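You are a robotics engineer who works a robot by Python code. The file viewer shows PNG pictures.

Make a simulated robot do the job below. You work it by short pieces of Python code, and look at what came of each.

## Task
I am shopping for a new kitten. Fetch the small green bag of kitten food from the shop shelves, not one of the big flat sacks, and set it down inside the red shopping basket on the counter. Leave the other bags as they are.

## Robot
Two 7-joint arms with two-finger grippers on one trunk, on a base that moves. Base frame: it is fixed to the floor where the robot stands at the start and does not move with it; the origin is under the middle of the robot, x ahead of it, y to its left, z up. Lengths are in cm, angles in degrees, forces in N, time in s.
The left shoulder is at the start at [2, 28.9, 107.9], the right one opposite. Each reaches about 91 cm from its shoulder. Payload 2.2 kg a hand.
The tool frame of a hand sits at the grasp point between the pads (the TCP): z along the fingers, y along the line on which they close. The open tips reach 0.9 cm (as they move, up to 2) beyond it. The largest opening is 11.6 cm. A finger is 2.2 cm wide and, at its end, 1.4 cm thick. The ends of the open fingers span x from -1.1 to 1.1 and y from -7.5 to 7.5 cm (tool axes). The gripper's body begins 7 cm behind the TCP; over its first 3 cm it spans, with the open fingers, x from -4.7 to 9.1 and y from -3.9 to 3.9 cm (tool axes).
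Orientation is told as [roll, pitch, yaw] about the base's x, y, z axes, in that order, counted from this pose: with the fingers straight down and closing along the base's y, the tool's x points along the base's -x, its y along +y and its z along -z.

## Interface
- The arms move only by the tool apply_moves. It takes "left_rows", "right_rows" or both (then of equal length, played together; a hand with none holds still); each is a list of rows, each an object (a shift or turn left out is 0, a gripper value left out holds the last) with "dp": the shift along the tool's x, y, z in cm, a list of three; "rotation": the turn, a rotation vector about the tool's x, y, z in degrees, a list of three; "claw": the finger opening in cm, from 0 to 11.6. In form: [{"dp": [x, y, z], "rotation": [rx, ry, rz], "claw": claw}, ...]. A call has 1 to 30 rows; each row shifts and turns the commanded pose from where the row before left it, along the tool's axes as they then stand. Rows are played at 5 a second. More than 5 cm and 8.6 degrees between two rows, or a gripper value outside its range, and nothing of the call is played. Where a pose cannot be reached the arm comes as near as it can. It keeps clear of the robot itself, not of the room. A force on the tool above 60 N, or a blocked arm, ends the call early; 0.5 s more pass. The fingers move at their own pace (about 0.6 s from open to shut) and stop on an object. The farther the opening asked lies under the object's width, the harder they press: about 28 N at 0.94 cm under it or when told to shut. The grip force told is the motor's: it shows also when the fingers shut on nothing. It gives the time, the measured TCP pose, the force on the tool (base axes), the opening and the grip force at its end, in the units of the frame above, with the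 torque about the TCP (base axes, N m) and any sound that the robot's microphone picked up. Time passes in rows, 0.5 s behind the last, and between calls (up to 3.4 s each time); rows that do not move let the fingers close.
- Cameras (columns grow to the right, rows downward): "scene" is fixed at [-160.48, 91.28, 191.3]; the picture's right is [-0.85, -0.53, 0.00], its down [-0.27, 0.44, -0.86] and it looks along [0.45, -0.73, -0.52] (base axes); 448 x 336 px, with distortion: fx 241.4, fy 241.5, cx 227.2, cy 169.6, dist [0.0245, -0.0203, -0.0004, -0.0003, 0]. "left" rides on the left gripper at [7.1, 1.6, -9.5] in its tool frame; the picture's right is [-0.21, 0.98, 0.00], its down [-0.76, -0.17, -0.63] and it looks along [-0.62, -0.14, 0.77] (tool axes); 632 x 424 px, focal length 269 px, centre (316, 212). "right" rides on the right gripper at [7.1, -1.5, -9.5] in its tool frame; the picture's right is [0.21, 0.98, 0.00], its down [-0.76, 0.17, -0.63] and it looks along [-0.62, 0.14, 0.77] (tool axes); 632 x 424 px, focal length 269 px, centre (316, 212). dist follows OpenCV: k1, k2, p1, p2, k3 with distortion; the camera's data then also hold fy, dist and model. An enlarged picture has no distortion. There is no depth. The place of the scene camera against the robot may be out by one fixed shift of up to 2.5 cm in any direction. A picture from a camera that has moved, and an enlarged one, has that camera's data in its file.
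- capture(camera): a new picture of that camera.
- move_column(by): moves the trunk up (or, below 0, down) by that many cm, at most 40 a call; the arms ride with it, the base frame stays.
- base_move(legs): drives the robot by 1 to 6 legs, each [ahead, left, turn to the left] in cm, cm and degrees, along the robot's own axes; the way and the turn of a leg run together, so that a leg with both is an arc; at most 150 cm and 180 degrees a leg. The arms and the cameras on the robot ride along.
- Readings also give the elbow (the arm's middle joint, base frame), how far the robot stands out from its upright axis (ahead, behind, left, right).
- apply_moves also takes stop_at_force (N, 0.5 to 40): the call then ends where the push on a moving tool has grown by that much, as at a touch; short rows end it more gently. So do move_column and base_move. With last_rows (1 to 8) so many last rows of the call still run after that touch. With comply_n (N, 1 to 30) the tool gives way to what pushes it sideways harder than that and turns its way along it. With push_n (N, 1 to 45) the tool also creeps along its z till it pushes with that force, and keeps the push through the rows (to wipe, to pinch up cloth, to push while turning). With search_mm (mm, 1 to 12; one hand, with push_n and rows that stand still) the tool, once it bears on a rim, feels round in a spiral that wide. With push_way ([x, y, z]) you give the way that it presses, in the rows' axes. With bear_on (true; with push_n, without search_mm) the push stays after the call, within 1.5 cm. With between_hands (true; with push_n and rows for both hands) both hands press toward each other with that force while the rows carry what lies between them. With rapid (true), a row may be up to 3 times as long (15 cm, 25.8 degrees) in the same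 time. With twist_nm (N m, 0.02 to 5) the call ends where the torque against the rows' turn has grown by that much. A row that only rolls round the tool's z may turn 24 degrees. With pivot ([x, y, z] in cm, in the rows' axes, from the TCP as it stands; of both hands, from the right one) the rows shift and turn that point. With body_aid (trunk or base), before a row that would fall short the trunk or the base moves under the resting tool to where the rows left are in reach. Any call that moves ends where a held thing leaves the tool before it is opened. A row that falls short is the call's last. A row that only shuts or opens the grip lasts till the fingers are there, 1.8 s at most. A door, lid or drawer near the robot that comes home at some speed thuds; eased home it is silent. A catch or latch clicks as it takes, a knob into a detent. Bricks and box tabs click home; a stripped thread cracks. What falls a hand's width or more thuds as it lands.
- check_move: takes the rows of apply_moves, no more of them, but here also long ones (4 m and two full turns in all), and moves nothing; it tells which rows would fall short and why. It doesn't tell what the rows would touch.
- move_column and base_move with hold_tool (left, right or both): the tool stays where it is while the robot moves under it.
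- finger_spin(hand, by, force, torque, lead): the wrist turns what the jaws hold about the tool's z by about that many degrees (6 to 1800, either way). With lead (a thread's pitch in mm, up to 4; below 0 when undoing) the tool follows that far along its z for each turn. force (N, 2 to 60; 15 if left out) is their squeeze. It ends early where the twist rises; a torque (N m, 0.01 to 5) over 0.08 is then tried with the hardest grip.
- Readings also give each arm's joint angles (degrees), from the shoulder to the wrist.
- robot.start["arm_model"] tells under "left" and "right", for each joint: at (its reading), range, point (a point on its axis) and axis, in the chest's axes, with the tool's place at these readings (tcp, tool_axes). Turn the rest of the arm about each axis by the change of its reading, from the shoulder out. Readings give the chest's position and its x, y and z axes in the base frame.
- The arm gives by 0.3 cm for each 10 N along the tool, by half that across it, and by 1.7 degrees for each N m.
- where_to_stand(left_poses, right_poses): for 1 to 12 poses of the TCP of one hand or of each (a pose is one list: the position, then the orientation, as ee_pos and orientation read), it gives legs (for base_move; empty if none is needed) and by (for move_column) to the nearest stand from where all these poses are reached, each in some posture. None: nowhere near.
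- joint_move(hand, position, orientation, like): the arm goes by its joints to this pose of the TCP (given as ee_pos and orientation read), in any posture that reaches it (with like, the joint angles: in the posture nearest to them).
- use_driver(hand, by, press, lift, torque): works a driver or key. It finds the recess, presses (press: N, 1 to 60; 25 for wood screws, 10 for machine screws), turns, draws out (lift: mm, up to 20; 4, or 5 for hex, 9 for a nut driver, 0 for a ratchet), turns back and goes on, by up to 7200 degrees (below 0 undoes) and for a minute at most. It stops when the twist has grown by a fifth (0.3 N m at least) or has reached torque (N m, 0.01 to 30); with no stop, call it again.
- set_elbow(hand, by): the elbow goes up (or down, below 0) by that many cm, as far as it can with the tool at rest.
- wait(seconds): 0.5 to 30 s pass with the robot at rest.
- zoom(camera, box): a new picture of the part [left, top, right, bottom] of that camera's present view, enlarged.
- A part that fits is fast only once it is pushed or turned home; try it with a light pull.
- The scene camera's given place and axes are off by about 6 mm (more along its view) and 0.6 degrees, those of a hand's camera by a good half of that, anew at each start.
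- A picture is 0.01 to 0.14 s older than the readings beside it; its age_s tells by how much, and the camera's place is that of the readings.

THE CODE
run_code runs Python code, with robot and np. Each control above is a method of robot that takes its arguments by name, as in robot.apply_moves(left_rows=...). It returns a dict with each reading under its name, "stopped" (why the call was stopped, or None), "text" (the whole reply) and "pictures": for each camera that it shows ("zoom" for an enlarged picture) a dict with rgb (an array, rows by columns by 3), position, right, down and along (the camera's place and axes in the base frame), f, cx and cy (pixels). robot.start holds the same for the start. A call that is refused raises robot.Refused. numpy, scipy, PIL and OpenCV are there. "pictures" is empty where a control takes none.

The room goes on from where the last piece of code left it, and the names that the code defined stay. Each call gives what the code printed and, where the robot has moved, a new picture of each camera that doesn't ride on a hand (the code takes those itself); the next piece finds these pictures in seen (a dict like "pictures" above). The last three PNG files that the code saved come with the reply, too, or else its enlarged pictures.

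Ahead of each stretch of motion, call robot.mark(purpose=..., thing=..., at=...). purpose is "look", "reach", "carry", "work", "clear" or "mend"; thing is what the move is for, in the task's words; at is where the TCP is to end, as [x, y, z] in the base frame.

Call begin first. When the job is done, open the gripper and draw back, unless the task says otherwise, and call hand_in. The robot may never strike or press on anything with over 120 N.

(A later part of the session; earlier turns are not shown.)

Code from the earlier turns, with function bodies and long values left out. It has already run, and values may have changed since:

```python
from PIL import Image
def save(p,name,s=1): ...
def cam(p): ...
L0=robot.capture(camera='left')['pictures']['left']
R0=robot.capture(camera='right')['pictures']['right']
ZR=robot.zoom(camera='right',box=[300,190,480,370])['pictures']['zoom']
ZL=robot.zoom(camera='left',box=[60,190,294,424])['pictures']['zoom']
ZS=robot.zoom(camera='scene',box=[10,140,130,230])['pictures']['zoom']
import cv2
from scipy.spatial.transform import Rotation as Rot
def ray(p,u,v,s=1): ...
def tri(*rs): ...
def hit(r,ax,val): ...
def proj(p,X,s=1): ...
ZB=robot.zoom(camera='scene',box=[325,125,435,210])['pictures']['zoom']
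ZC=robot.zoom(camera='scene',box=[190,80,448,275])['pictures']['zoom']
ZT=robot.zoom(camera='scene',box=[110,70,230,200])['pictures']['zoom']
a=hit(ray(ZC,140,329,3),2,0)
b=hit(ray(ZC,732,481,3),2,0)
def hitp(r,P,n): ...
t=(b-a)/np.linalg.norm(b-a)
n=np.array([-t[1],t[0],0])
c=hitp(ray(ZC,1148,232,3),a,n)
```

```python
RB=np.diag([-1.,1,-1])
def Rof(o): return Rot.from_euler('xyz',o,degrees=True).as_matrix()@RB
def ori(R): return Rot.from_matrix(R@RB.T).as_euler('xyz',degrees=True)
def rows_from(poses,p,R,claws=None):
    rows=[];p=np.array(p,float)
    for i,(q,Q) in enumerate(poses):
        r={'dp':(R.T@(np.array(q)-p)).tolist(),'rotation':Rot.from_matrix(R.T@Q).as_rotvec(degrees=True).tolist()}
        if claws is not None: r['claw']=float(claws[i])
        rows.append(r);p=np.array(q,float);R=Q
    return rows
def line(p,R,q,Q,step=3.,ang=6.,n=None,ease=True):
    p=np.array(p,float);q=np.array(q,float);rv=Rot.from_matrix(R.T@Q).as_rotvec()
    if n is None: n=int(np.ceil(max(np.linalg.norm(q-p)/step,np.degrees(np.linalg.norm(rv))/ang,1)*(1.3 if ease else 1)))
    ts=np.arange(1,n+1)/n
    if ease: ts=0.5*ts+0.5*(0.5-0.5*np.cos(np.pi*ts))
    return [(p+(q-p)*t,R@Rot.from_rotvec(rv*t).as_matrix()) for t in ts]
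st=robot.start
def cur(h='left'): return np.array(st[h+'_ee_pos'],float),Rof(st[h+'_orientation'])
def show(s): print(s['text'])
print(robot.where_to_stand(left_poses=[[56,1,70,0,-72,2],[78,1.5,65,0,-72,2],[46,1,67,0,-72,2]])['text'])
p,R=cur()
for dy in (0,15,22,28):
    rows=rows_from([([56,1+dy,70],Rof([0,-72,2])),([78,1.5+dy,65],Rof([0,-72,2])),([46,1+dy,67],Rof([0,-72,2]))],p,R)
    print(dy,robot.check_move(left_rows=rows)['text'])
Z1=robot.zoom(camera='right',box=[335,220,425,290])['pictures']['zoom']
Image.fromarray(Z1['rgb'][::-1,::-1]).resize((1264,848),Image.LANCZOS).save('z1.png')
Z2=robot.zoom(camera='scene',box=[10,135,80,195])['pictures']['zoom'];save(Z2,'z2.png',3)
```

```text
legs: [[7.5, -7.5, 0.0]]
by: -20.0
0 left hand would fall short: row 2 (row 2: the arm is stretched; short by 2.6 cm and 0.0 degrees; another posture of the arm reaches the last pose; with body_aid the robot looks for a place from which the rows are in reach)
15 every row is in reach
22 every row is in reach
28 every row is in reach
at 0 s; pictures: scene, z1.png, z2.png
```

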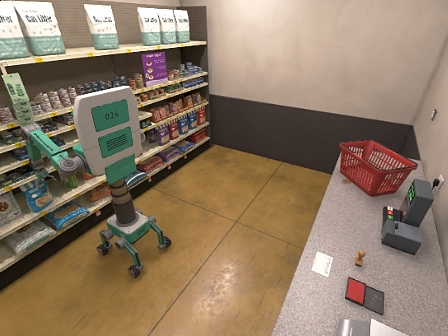

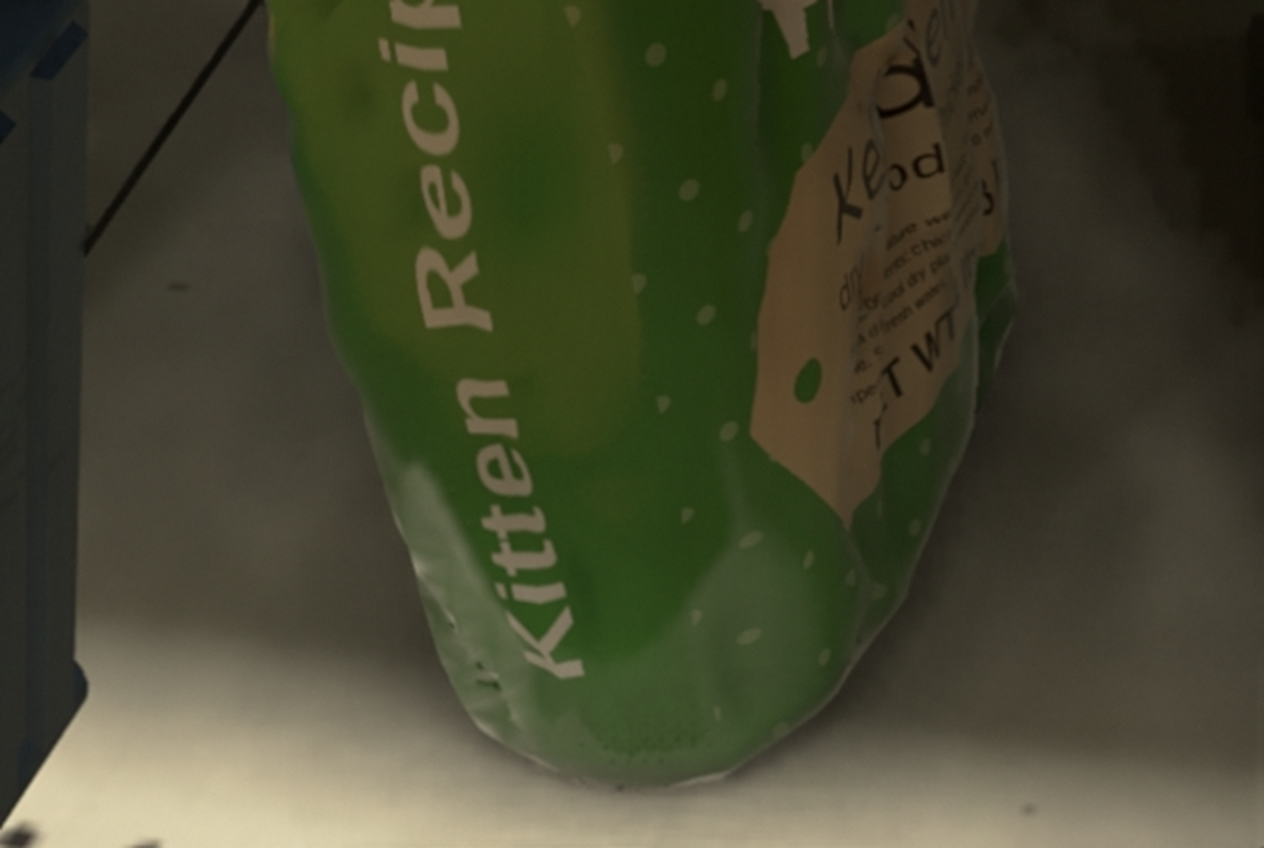

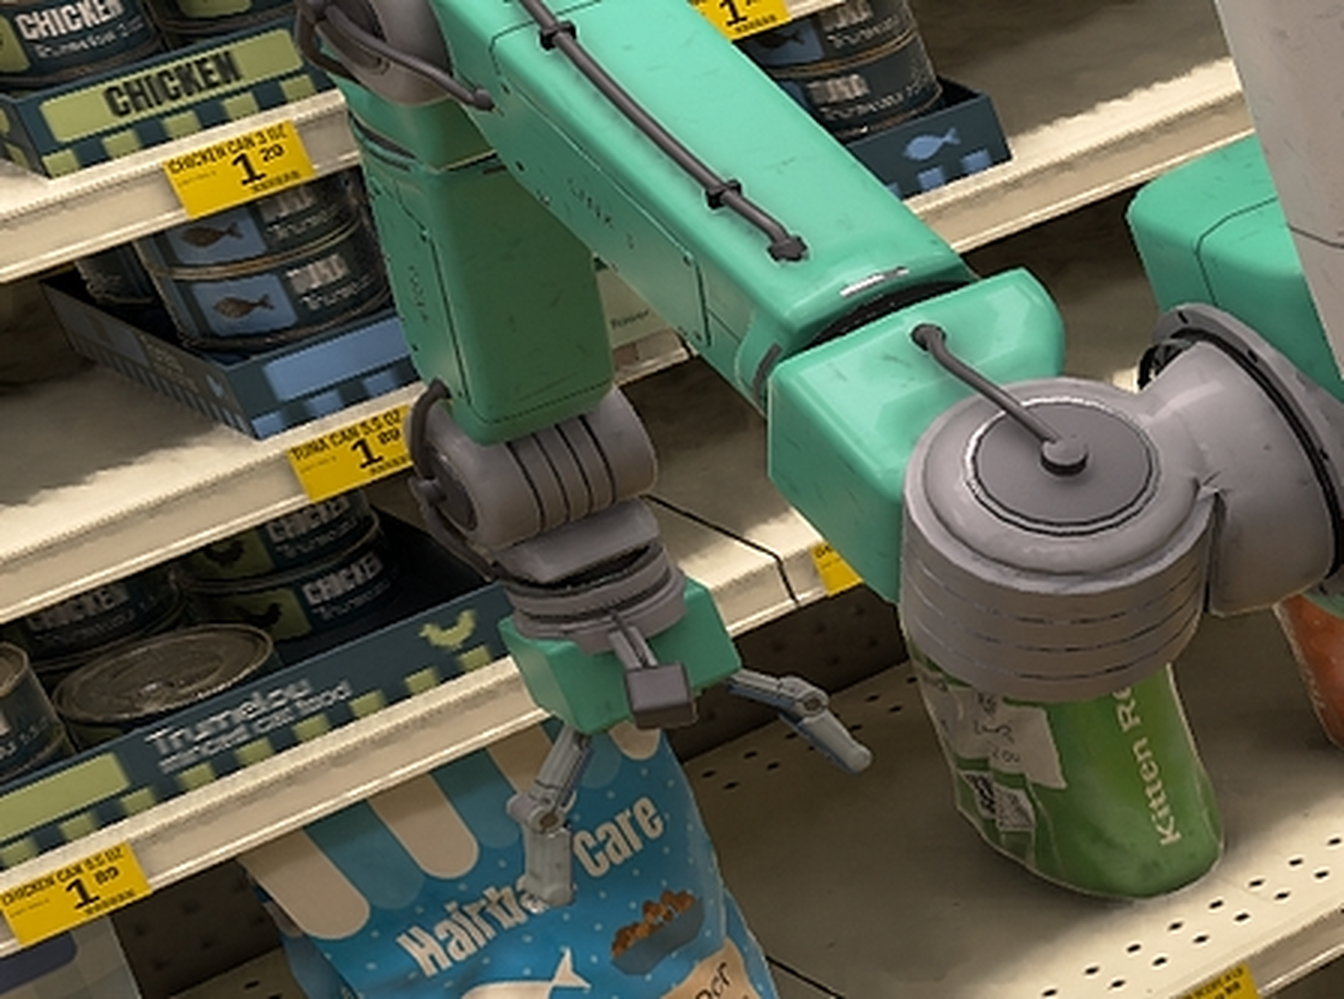

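```python
robot.mark(purpose='reach',thing='small green bag of kitten food',at=[57,1,68])
st=robot.base_move(legs=[[0,-15,0]]);print(st['stopped'],st['robot x, y, heading'])
st=robot.move_column(by=-12);print(st['stopped'],st['left_ee_pos'])
p,R=cur()
rows=rows_from(line(p,R,[57,1,68],Rof([0,-72,2]),ang=7),p,R)
for r in rows:r['claw']=11.6
c=robot.check_move(left_rows=rows)['text'];print(c)
if 'every row' in c:
    st=robot.apply_moves(left_rows=rows);show(st)
def snap(c): return robot.capture(camera=c)['pictures'][c]
L1=snap('left');R1=snap('right');save(L1,'l.png',2);save(R1,'r.png',2)
```

```text
None [-0.08, -15.18, -0.2]
None [51.63, 14.4, 64.75]
every row is in reach
time: 8.0
left_ee_pos: [57.05, 0.97, 67.88]
left_orientation: [0.6, -71.8, 1.4]
left_force: [-0.4, -0.4, 0.1]
left_torque: [0.02, 0.0, 0.02]
left_opening: 11.42
left_grip_force: 0.0
left_joint angles: [114.2, -9.8, 15.4, 114.9, 20.0, 75.9, -9.9]
left_elbow: [35.64, 6.9, 108.21]
right_ee_pos: [42.44, -36.08, 72.47]
right_orientation: [0.0, 0.2, 0.1]
right_force: [0.1, -0.5, 0.1]
right_torque: [0.01, 0.0, 0.0]
right_opening: 11.42
right_grip_force: 0.0
right_joint angles: [143.4, -7.1, 8.8, 119.0, 0.9, -23.7, 10.4]
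right_elbow: [25.99, -39.02, 123.09]
left joints allow a turn about the tool's z of: [30.0, -310.0]
trunk travel left (down, up): [-10.3, 38.7]
robot x, y, heading: [-0.08, -15.18, -0.2]
stands out: [58.4, 27.9, 35.5, 35.3]
chest position: [0.28, -15.15, 95.88]
chest axes: [[1.0, -0.0002, -0.0042], [0.0002, 1.0, 0.0002], [0.0042, -0.0002, 1.0]]
at 8 s; pictures: scene, l.png, r.png
```

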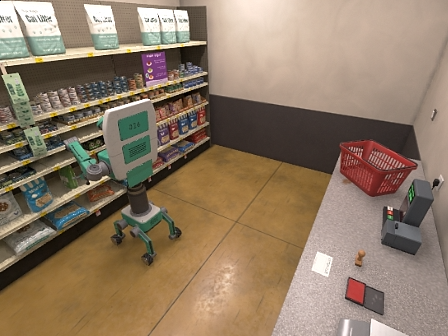

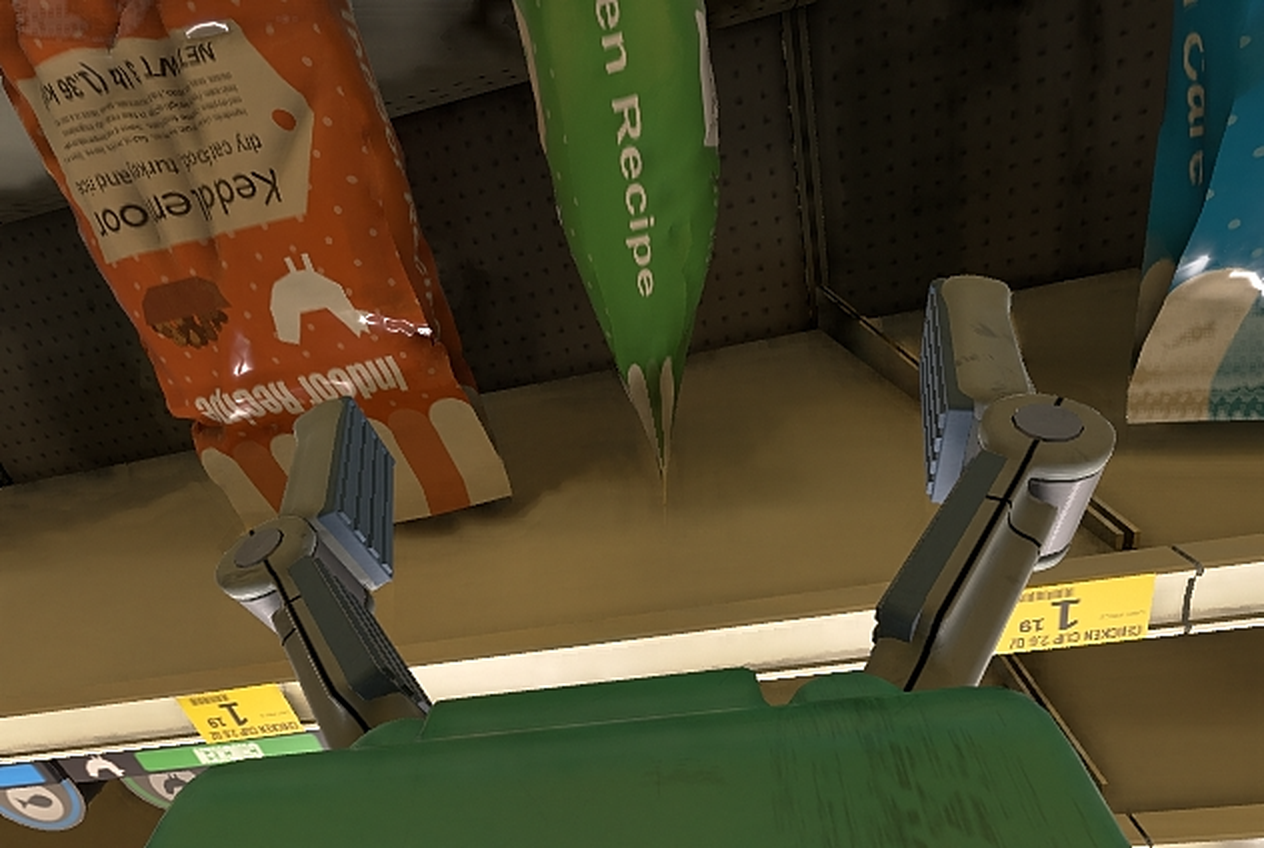

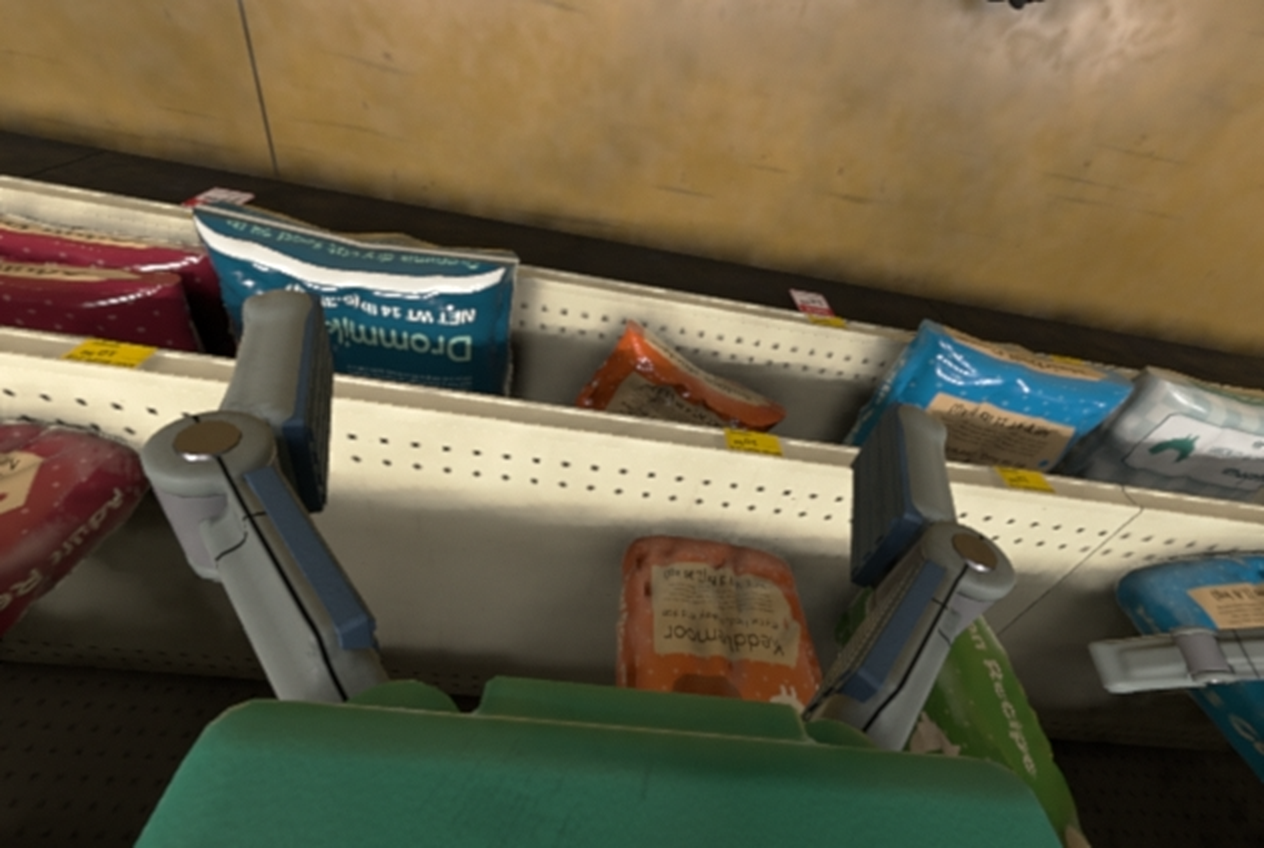

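```python
print(cam(L1))
print('R',tri(ray(L1,626,112,2),ray(ZR,652,355,2)))
print('e',tri(ray(L1,644,283,2),ray(ZR,675,514,2)))
print('stripe1',tri(ray(L1,635,364,2),ray(ZR,645,610,2)))
print('stripe2',tri(ray(L1,667,357,2),ray(ZR,716,607,2),ray(ZL,408,582,2)))
print('upper seam bottom',tri(ray(L1,1200,568,2),ray(R0,1178,712,2)))
print('upper seam top',tri(ray(L1,1187,633,2),ray(R0,1212,765,2)))
print('tag',tri(ray(L1,280,684,2),ray(R0,597,661,2)),tri(ray(L1,177,697,2),ray(R0,502,656,2)))
for uv in [(513,0),(703,0),(545,150),(719,150),(570,250),(712,250),(600,330),(692,330),(620,380),(682,380),(664,480),(665,520)]:
    r=ray(L1,*uv,2);print(uv,hit(r,0,72),hit(r,0,77),hit(r,0,82))
def ortho(p,O,U,V,ur,vr,k=25,grid=5):
    us=np.arange(ur[0],ur[1],np.sign(ur[1]-ur[0])/k);vs=np.arange(vr[0],vr[1],np.sign(vr[1]-vr[0])/k)
    X=np.array(O,float)+us[None,:,None]*np.array(U)+vs[:,None,None]*np.array(V)
    m=proj(p,X).astype(np.float32)
    im=cv2.remap(p['rgb'],m[...,0],m[...,1],cv2.INTER_CUBIC)
    ov=im.copy()
    for u in range(int(np.ceil(min(ur)/grid))*grid,int(max(ur))+1,grid):
        i=int(abs(u-ur[0])*k);cv2.line(ov,(i,0),(i,im.shape[0]),(255,255,255),1);cv2.putText(ov,str(u),(i+2,14),0,.5,(255,255,0),2)
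    for v in range(int(np.ceil(min(vr)/grid))*grid,int(max(vr))+1,grid):
        i=int(abs(v-vr[0])*k);cv2.line(ov,(0,i),(im.shape[1],i),(255,255,255),1);cv2.putText(ov,str(v),(2,i-2),0,.5,(255,255,0),2)
    return cv2.addWeighted(im,.5,ov,.5,0)
A=ortho(L1,[75,0,0],[0,1,0],[0,0,1],(12,-10),(85,44),20)
B=ortho(R0,[0,-1,0],[1,0,0],[0,0,1],(65,95),(85,44),20)
C=ortho(L0,[0,4,0],[1,0,0],[0,0,1],(65,95),(85,44),20)
Image.fromarray(np.hstack([A,B,C])).save('o.png')
Z2=robot.zoom(camera='scene',box=[35,130,135,205])['pictures']['zoom'];save(Z2,'z2.png',3)
Z3=robot.zoom(camera='left',box=[230,130,430,280])['pictures']['zoom'];save(Z3,'z3.png',2)
```

```text
{'position': array([45.73,  2.33, 64.33]), 'right': array([0.0337, 0.9778, 0.2069]), 'down': array([-0.3599, -0.1814,  0.9152]), 'along': array([ 0.9324, -0.1053,  0.3457]), 'f': 268.9, 'cx': 316.0, 'cy': 212.0, 'age_s': 0.091}
R (array([73.1,  1.8, 59.6]), [0.27, 0.27])
e (array([73.4,  1.1, 67.1]), [0.28, 0.28])
stripe1 (array([73.9, -0.5, 71. ]), [0.6, 0.6])
stripe2 (array([72.3,  1.2, 71.3]), [0.69, 0.31, 0.56])
upper seam bottom (array([62.3, 18.6, 79.4]), [0.32, 0.32])
upper seam top (array([62.4, 18.5, 82.3]), [0.44, 0.44])
tag (array([ 63.4, -18. ,  79.9]), [0.32, 0.32]) (array([ 63.6, -23.2,  80. ]), [0.14, 0.14])
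(513, 0) [72.  -1.6 55.1] [77.  -2.3 53.4] [82.  -3.1 51.6]
(703, 0) [72.   5.9 56.8] [77.   6.6 55.4] [82.   7.3 53.9]
(545, 150) [72.  -1.7 60.7] [77.  -2.5 60. ] [82.  -3.3 59.3]
(719, 150) [72.   5.7 62.3] [77.   6.4 61.9] [82.   7.  61.5]
(570, 250) [72.  -1.7 65. ] [77.  -2.5 65.1] [82.  -3.2 65.2]
(712, 250) [72.   4.8 66.3] [77.   5.2 66.7] [82.   5.7 67.1]
(600, 330) [72.  -1.2 68.9] [77.  -1.8 69.8] [82.  -2.5 70.6]
(692, 330) [72.   3.2 69.8] [77.   3.4 70.8] [82.   3.6 71.9]
(620, 380) [72.  -0.8 71.6] [77.  -1.3 73. ] [82.  -1.9 74.3]
(682, 380) [72.   2.3 72.2] [77.   2.3 73.7] [82.   2.3 75.2]
(664, 480) [72.   0.4 77.6] [77.   0.  80.1] [82.  -0.4 82.6]
(665, 520) [72. -0. 80.] [77.  -0.5 83. ] [82.  -0.9 86. ]
at 8 s; pictures: o.png, z2.png, z3.png
```

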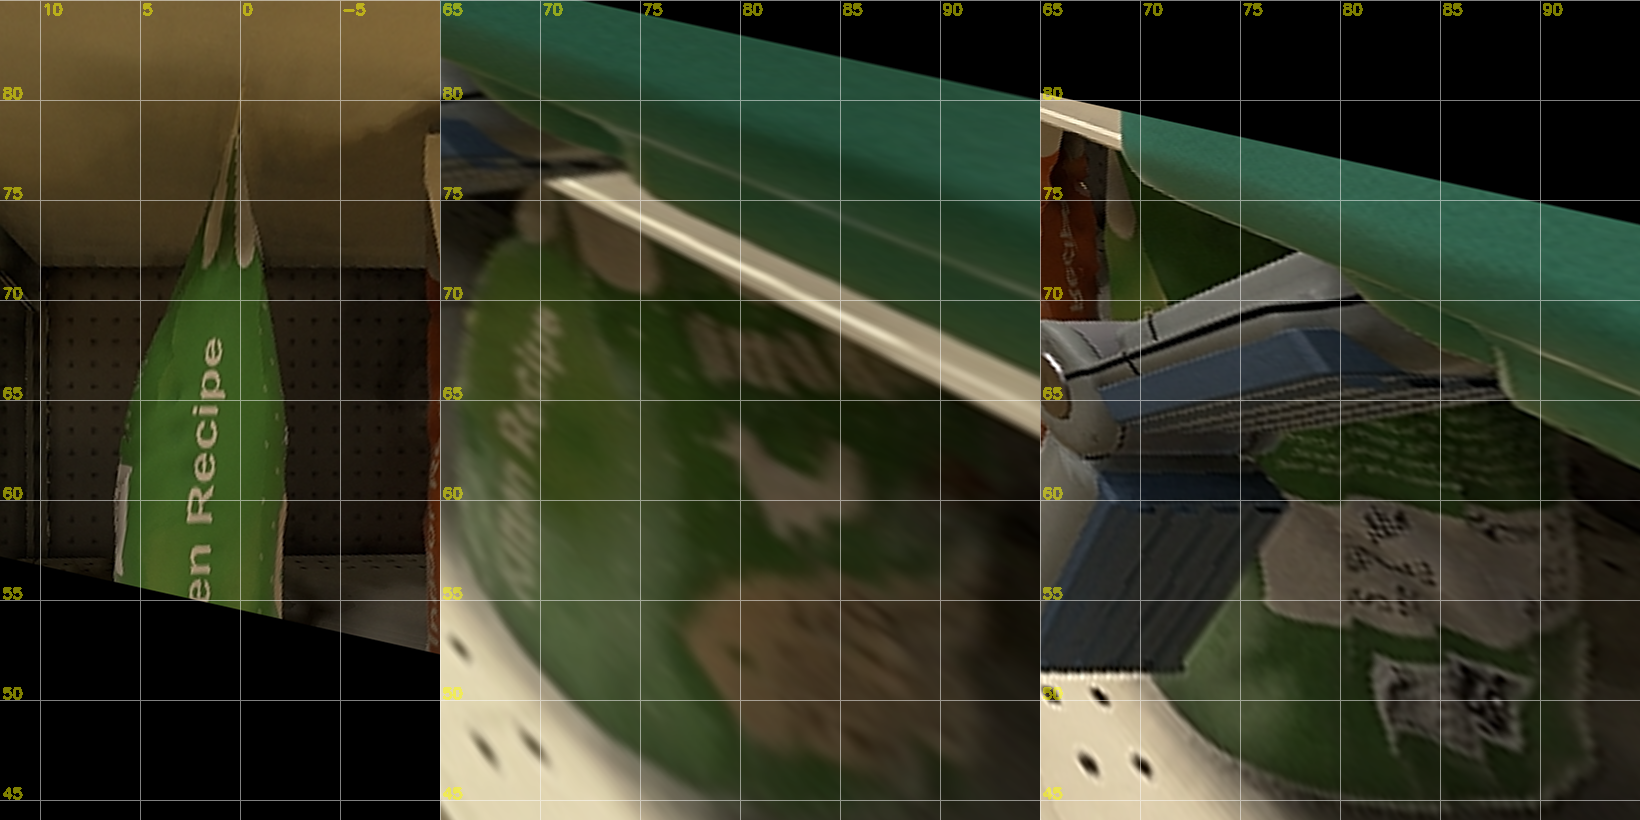

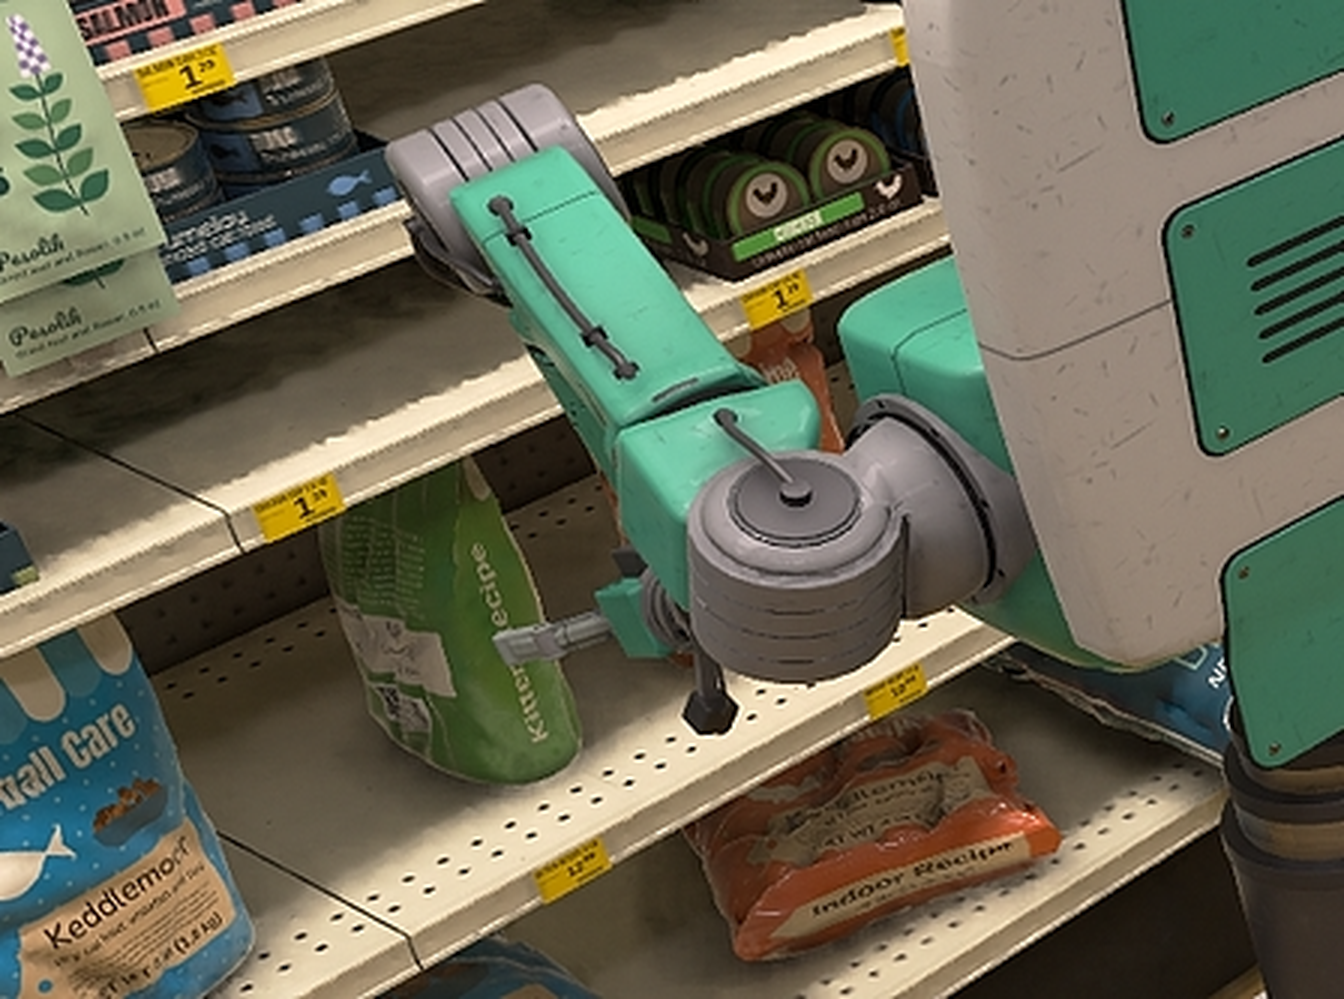

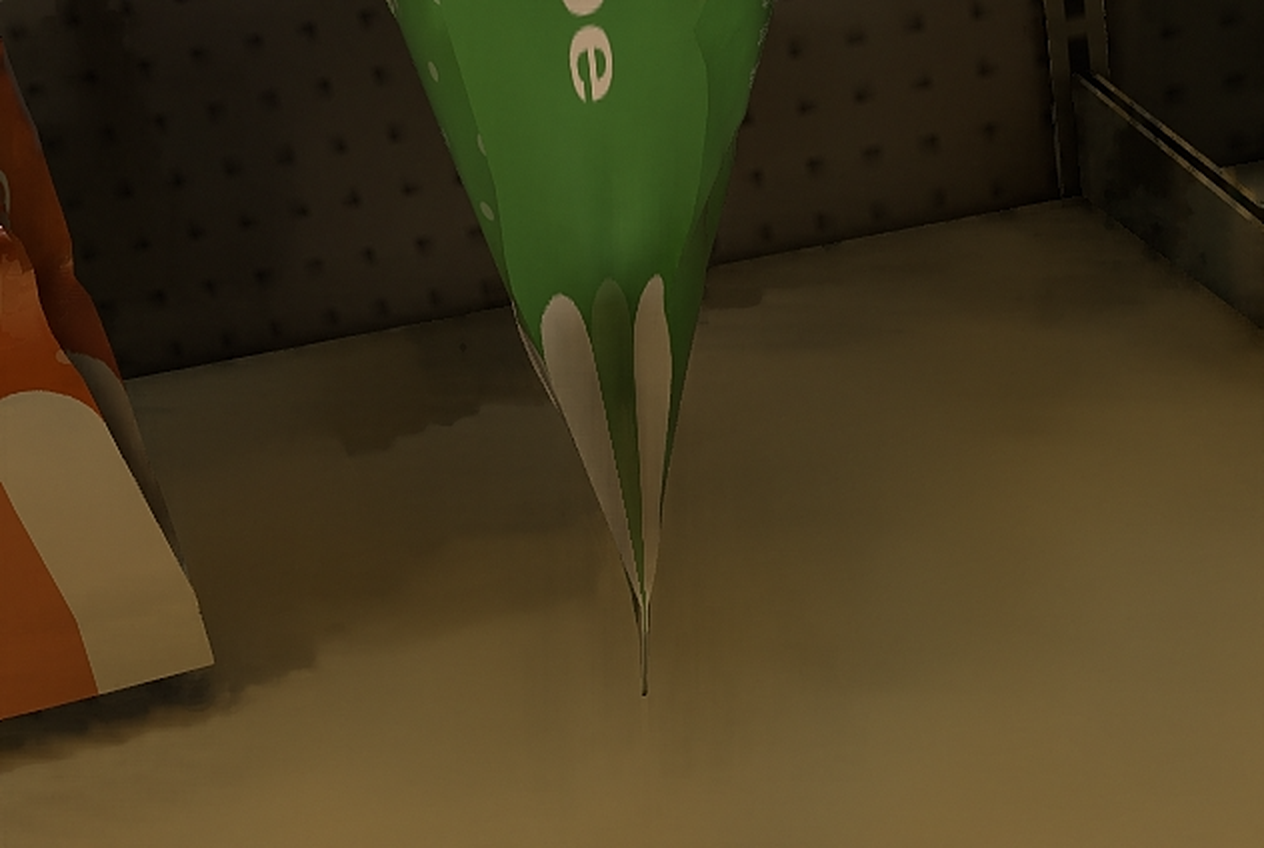

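```python
r=ray(Z3,644,695,2);print([hit(r,0,x) for x in (71,72,73,74)])
print('stripe2',tri(ray(Z3,656,275,2),ray(ZL,408,582,2)),tri(ray(Z3,656,275,2),ray(Z2,484,500,3)))
print('e',tri(ray(Z3,592,65,2),ray(Z2,476,552,3)))
print('edge from L0',[hit(ray(ZL,290,748,2),1,y) for y in (0,.5,1)])
for uv in [(420,660),(650,636),(870,612)]:
    r=ray(L1,*uv,2);print([hit(r,0,x) for x in (62.3,62.8,63.3)])
p,R=cur()
def totool(r,p,R): return R.T@(r[0]-p),R.T@r[1]
for uv in [(945,280),(948,408),(972,410),(985,452),(1005,456),(890,610),(912,640),(750,672),(435,702),(355,400),(322,515),(290,565),(362,690)]:
    rt=totool(ray(L1,*uv,2),p,R);print(uv,hit(rt,0,1.0),hit(rt,0,2.0))
for uv in [(1010,688),(215,765)]:
    rt=totool(ray(L1,*uv,2),p,R);print(uv,hit(rt,0,2.5),hit(rt,0,3.0),hit(rt,0,3.5))
for uv in [(320,540),(345,660),(385,745),(430,770),(510,785),(580,750)]:
    r=ray(Z2,*uv,3);print(uv,hit(r,1,4),hit(r,1,2),hit(r,2,48.5))
```

```text
[array([71. ,  0.2, 78.6]), array([72. ,  0.1, 79.2]), array([73. ,  0. , 79.7]), array([74. , -0.1, 80.3])]
stripe2 (array([71.8,  1.6, 71.4]), [0.58, 0.58]) (array([73.2,  0.7, 71.8]), [1.33, 1.33])
e (array([74.9,  1. , 67.7]), [0.49, 0.49])
edge from L0 [array([72. ,  0. , 76.3]), array([71.6,  0.5, 76.5]), array([71.1,  1. , 76.6])]
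[array([ 62.3, -10.1,  78.8]), array([ 62.8, -10.5,  79.2]), array([ 63.3, -10.8,  79.7])]
[array([62.3, -0.7, 79.2]), array([62.8, -0.8, 79.7]), array([63.3, -0.9, 80.1])]
[array([62.3,  7.6, 79.6]), array([62.8,  7.8, 80. ]), array([63.3,  8. , 80.5])]
(945, 280) [1.  6.9 0.7] [ 2.  6. -1.]
(948, 408) [ 1.   5.3 -3.1] [ 2.   4.7 -4.2]
(972, 410) [ 1.   5.6 -3.2] [ 2.   5.  -4.3]
(985, 452) [ 1.   5.4 -4.1] [ 2.   4.8 -5. ]
(1005, 456) [ 1.   5.6 -4.2] [ 2.   4.9 -5.1]
(890, 610) [ 1.   3.4 -6.3] [ 2.   3.1 -6.8]
(912, 640) [ 1.   3.5 -6.6] [ 2.   3.2 -7.1]
(750, 672) [ 1.   1.7 -6.8] [ 2.   1.7 -7.3]
(435, 702) [ 1.  -1.9 -6.8] [ 2.  -1.3 -7.2]
(355, 400) [ 1.  -6.1  0.4] [ 2.  -4.8 -1.3]
(322, 515) [ 1.  -5.2 -3.3] [ 2.  -4.  -4.3]
(290, 565) [ 1.  -5.2 -4.3] [ 2.  -4.  -5.2]
(362, 690) [ 1.  -3.  -6.5] [ 2.  -2.2 -7. ]
(1010, 688) [ 2.5  3.5 -7.8] [ 3.   3.3 -8. ] [ 3.5  3.1 -8.2]
(215, 765) [ 2.5 -3.  -7.8] [ 3.  -2.4 -8. ] [ 3.5 -1.9 -8.2]
(320, 540) [91.   4.  65.6] [96.8  2.  62.7] [125.2  -7.9  48.5]
(345, 660) [95.6  4.  53.2] [101.5   2.   50.1] [104.4   1.   48.5]
(385, 745) [94.9  4.  45.5] [100.8   2.   42.1] [89.6  5.8 48.5]
(430, 770) [88.5  4.  45.5] [94.2  2.  42.1] [83.3  5.8 48.5]
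(510, 785) [75.4  4.  49. ] [80.8  2.  45.7] [76.2  3.7 48.5]
(580, 750) [61.7  4.  57.3] [66.7  2.  54.2] [76.2 -1.7 48.5]
at 8 s; pictures: none, as the robot has not moved
```

```python
def Rw(ax,a): return Rot.from_euler(ax,a,degrees=True).as_matrix()
robot.mark(purpose='reach',thing='small green bag of kitten food',at=[77.8,1.5,64.5])
p,R=cur()
st=robot.apply_moves(left_rows=rows_from(line(p,R,[64,1.4,66.2],Rw('x',2)@Rof([0,-71.5,0]),step=2.5),p,R))
print(st['stopped'],st['left_ee_pos'],st['left_elbow'],st['left_force'])
L2=snap('left');save(L2,'l.png',2)
Z4=robot.zoom(camera='left',box=[230,200,430,350])['pictures']['zoom'];save(Z4,'z4.png',2)
```

```text
None [63.73, 1.49, 66.25] [36.68, 7.25, 105.41] [0.3, -0.4, -0.1]
at 9 s; pictures: scene, l.png, z4.png
```

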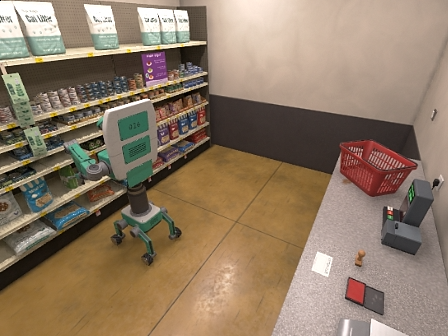

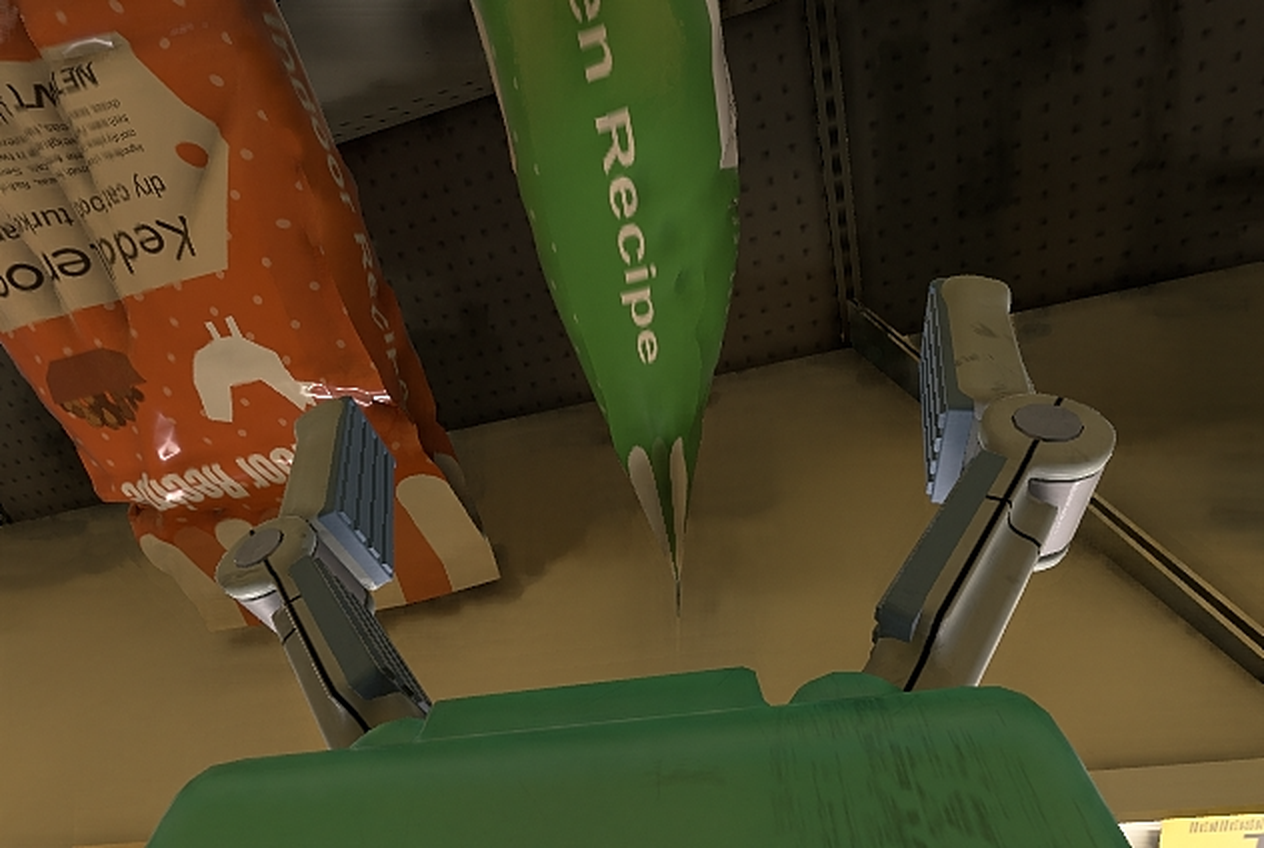

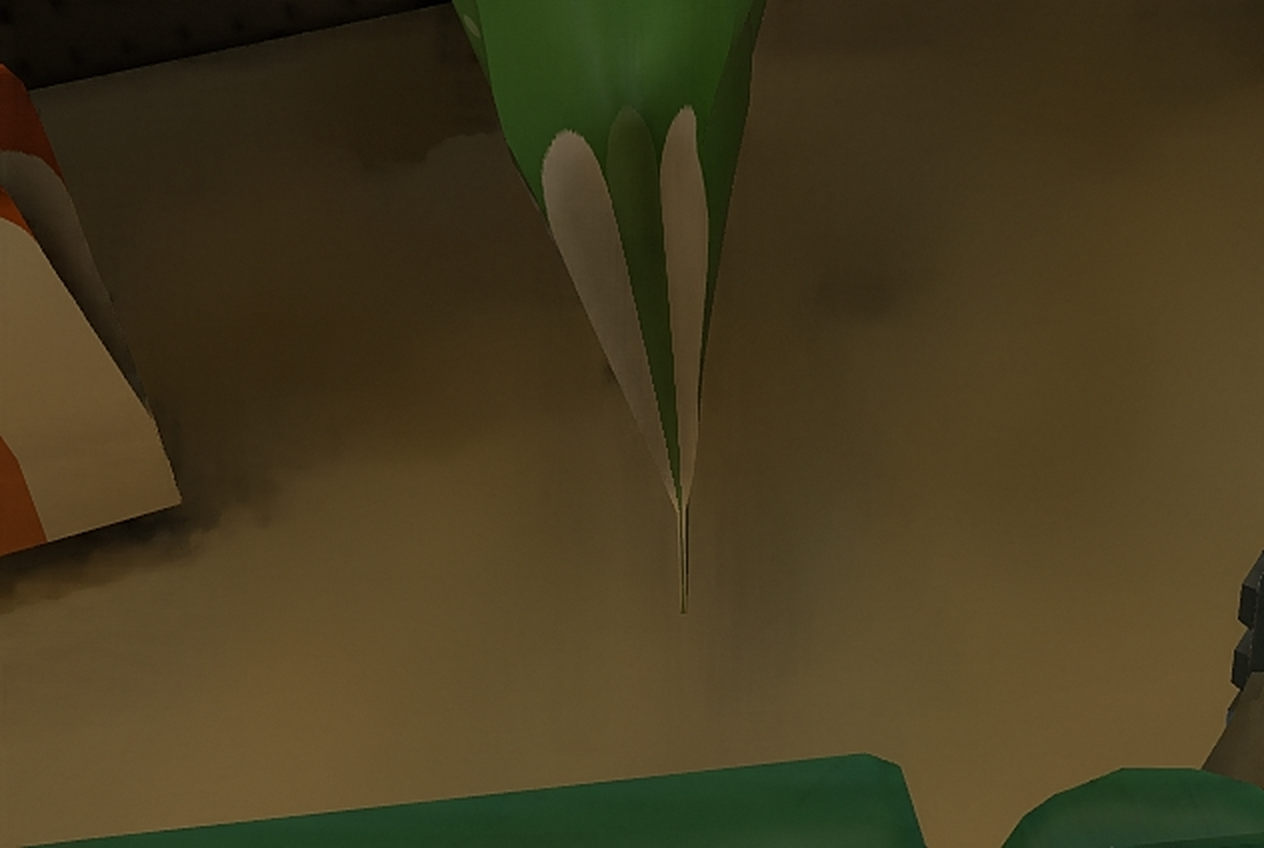

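```python
print(cam(L2))
print('top',tri(ray(Z3,644,695,2),ray(Z4,684,613,2)))
print('stripe',tri(ray(Z3,656,275,2),ray(Z4,688,105,2)),tri(ray(Z3,560,295,2),ray(Z4,568,131,2)))
print('e',tri(ray(L1,644,283,2),ray(L2,647,347,2)))
print('R',tri(ray(L1,626,112,2),ray(L2,615,133,2)))
print('tag corner',tri(ray(L1,1030,588,2),ray(L2,1161,819,2)))
print('orange top',tri(ray(Z3,214,663,2),ray(Z4,181,502,2)))
# lip line: plane through L1 rays, cut by L2 ray
o,d1=ray(L1,870,612,2);_,d2=ray(L1,1150,574,2);print('lip',hitp(ray(L2,1161,819,2),o,np.cross(d1,d2)),hitp(ray(L2,1260,812,2),o,np.cross(d1,d2)))
for uv in [(472,0),(718,0),(515,180),(738,170),(538,250),(737,250),(565,330),(724,330)]:
    r=ray(L2,*uv,2);print(uv,hit(r,0,77),hit(r,0,82))
```

```text
{'position': array([52.55,  3.32, 62.66]), 'right': array([0.0631, 0.9692, 0.2379]), 'down': array([-0.3646, -0.1996,  0.9095]), 'along': array([ 0.929 , -0.1442,  0.3408]), 'f': 268.9, 'cx': 316.0, 'cy': 212.0, 'age_s': 0.085}
top (array([71.6,  0.2, 79. ]), [0.02, 0.02])
stripe (array([73.3,  1.9, 71.3]), [0.02, 0.02]) (array([73.3,  0.1, 71.3]), [0.02, 0.02])
e (array([73.9,  1.4, 67.3]), [0.03, 0.03])
R (array([74.2,  2. , 59.6]), [0.02, 0.02])
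tag corner (array([62.3, 12.8, 79.5]), [0.47, 0.47])
orange top (array([ 78.1, -10.5,  79.8]), [0.02, 0.02])
lip [62.6 12.5 79.9] [62.5 14.7 79.8]
(472, 0) [77.  -2.3 53.5] [82.  -3.5 51.6]
(718, 0) [77.   6.7 55.9] [82.   7.3 54.5]
(515, 180) [77.  -2.7 59.8] [82.  -3.9 59.3]
(738, 170) [77.   6.4 61.7] [82.   7.  61.5]
(538, 250) [77.  -2.6 62.8] [82.  -3.8 62.8]
(737, 250) [77.   5.8 64.8] [82.   6.3 65.2]
(565, 330) [77.  -2.4 66.4] [82.  -3.6 67.2]
(724, 330) [77.   4.7 68.1] [82.   5.  69.2]
at 9 s; pictures: none, as the robot has not moved
```

```python
RG=Rw('x',3)@Rof([0,-68,-1]);PG=np.array([78.8,1.6,64.3])
robot.mark(purpose='reach',thing='small green bag of kitten food',at=PG.tolist())
p,R=cur()
mid=np.array([72,1.6,64.9])
poses=line(p,R,mid,RG,n=4,ease=False)+line(mid,RG,PG,RG,n=5,ease=False)
rows=rows_from(poses,p,R);print(robot.check_move(left_rows=rows)['text'])
st=robot.apply_moves(left_rows=rows,stop_at_force=3);show(st)
L3=snap('left');save(L3,'l.png',2)
Z2=robot.zoom(camera='scene',box=[45,140,120,196])['pictures']['zoom'];save(Z2,'z2.png',3)
```

```text
every row is in reach
time: 16.2
left_ee_pos: [78.78, 1.35, 64.31]
left_orientation: [7.7, -67.4, -8.6]
left_force: [-2.6, -0.1, 1.6]
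left_torque: [0.01, -0.04, -0.02]
left_opening: 11.42
left_grip_force: 0.2
left_joint angles: [98.2, -8.8, 7.3, 62.8, 19.8, 34.8, -21.7]
left_elbow: [37.89, 7.53, 98.16]
right_ee_pos: [42.42, -36.08, 72.48]
right_orientation: [0.0, 0.2, 0.1]
right_force: [-0.9, -0.4, -0.6]
right_torque: [-0.01, 0.0, 0.01]
right_opening: 11.42
right_grip_force: 0.0
right_joint angles: [143.5, -7.1, 8.8, 119.0, 0.9, -23.7, 10.4]
right_elbow: [25.71, -39.05, 123.0]
left joints allow a turn about the tool's z of: [180.0, -310.0]
trunk travel left (down, up): [-10.2, 38.8]
robot x, y, heading: [-0.09, -15.18, -0.2]
stands out: [80.2, 27.8, 35.4, 35.3]
chest position: [0.29, -15.15, 95.88]
chest axes: [[1.0, -0.0002, -0.0043], [0.0002, 1.0, 0.0002], [0.0043, -0.0002, 1.0]]
stopped in row 9 (left hand): the force on the tool changed by as much as was asked; the commanded pose now lies on the row's line, as far along as the tool got
at 16 s; pictures: scene, l.png, z2.png
```

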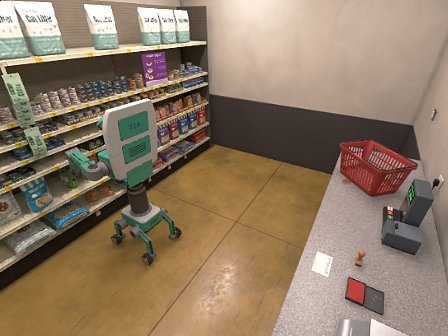

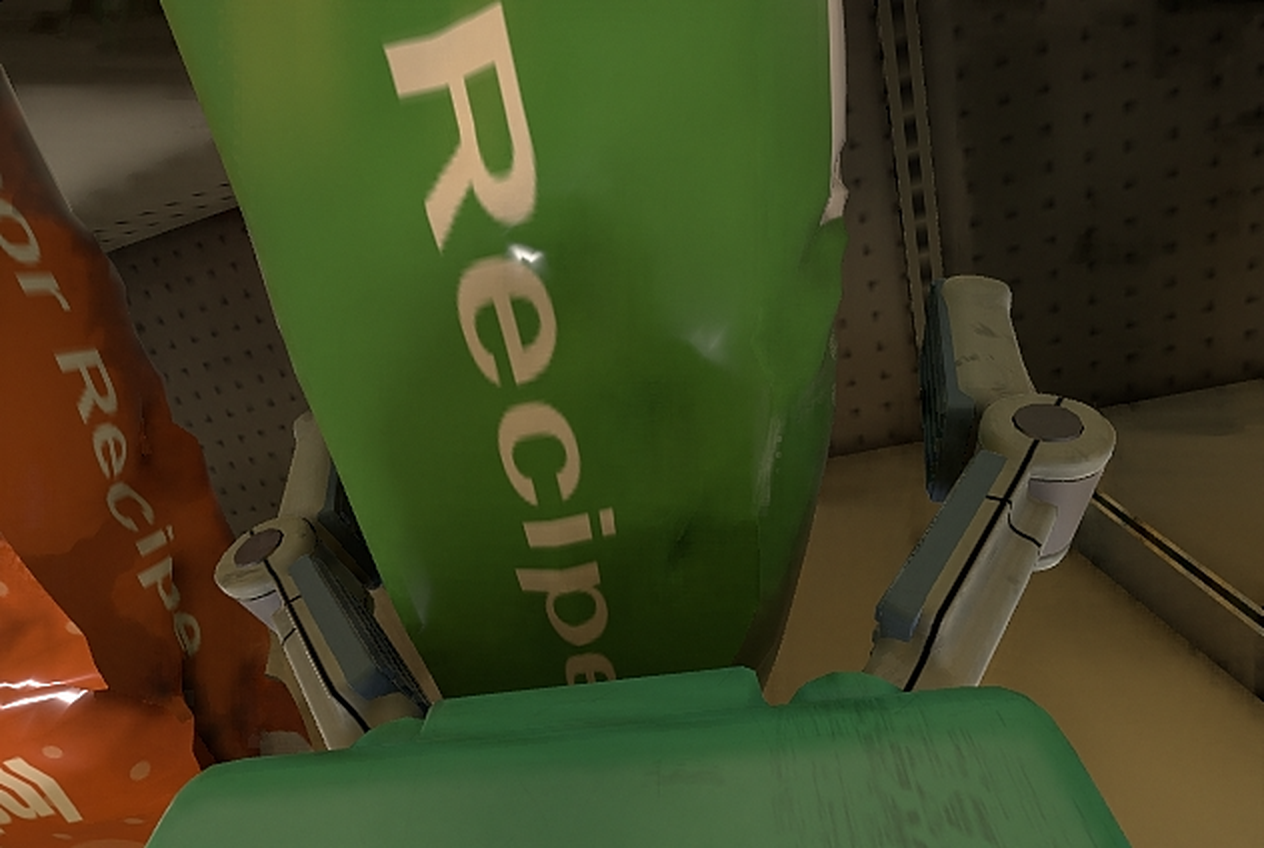

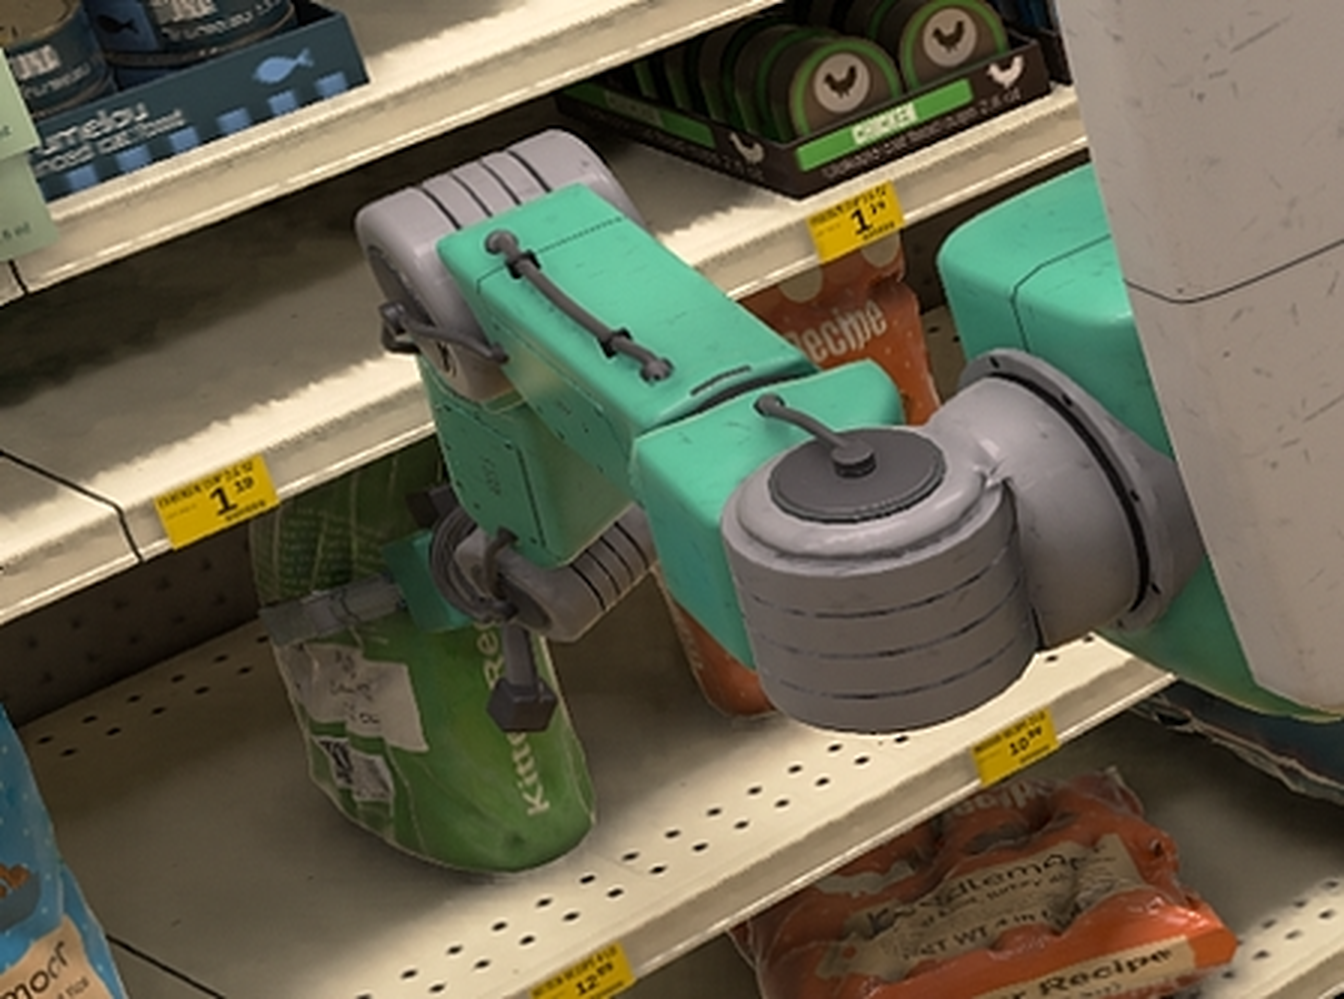

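```python
print(proj(L3,[74.2,2,59.6],2),proj(L3,[73.9,1.4,67.3],2))
# letters: R left stem centre, i, p
for n,a,b,c in [('Rstem',(623,99),(610,118),(447,52)),('e1',(630,149),(622,183),(506,320)),('c',(634,184),(630,228),(540,453)),('i',(638,214),(634,265),(561,531))]:
    X=tri(ray(L1,*a,2),ray(L2,*b,2));r=ray(L3,*c,2);print(n,X,proj(L3,X[0],2).round(),c,[hit(r,0,x) for x in (74,74.5,75)])
Z5=robot.zoom(camera='scene',box=[35,130,135,205])['pictures']['zoom'];save(Z5,'z5.png',3)
R3=snap('right');
Image.fromarray(np.hstack([R1['rgb'][270:424,400:560],R3['rgb'][270:424,400:560]])).resize((1600,770),Image.LANCZOS).save('r.png')
```

```text
[530.80328054 107.5265125 ] [641.92893471 671.61962748]
Rstem (array([73.4,  2. , 59.2]), [0.01, 0.01]) [496.  43.] (447, 52) [array([74. ,  1.3, 58.9]), array([74.5,  1.1, 58.7]), array([75. ,  1. , 58.5])]
e1 (array([73.2,  1.9, 61.3]), [0.01, 0.01]) [543. 259.] (506, 320) [array([74. ,  1. , 61.8]), array([74.5,  0.8, 61.8]), array([75. ,  0.6, 61.9])]
c (array([73.1,  1.8, 62.8]), [0.04, 0.04]) [572. 397.] (540, 453) [array([74. ,  0.9, 63.6]), array([74.5,  0.7, 63.8]), array([75. ,  0.5, 63.9])]
i (array([72.8,  1.7, 64.1]), [0.0, 0.0]) [590. 513.] (561, 531) [array([74. ,  0.8, 64.8]), array([74.5,  0.6, 65.1]), array([75. ,  0.4, 65.3])]
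at 16 s; pictures: z5.png, r.png
```

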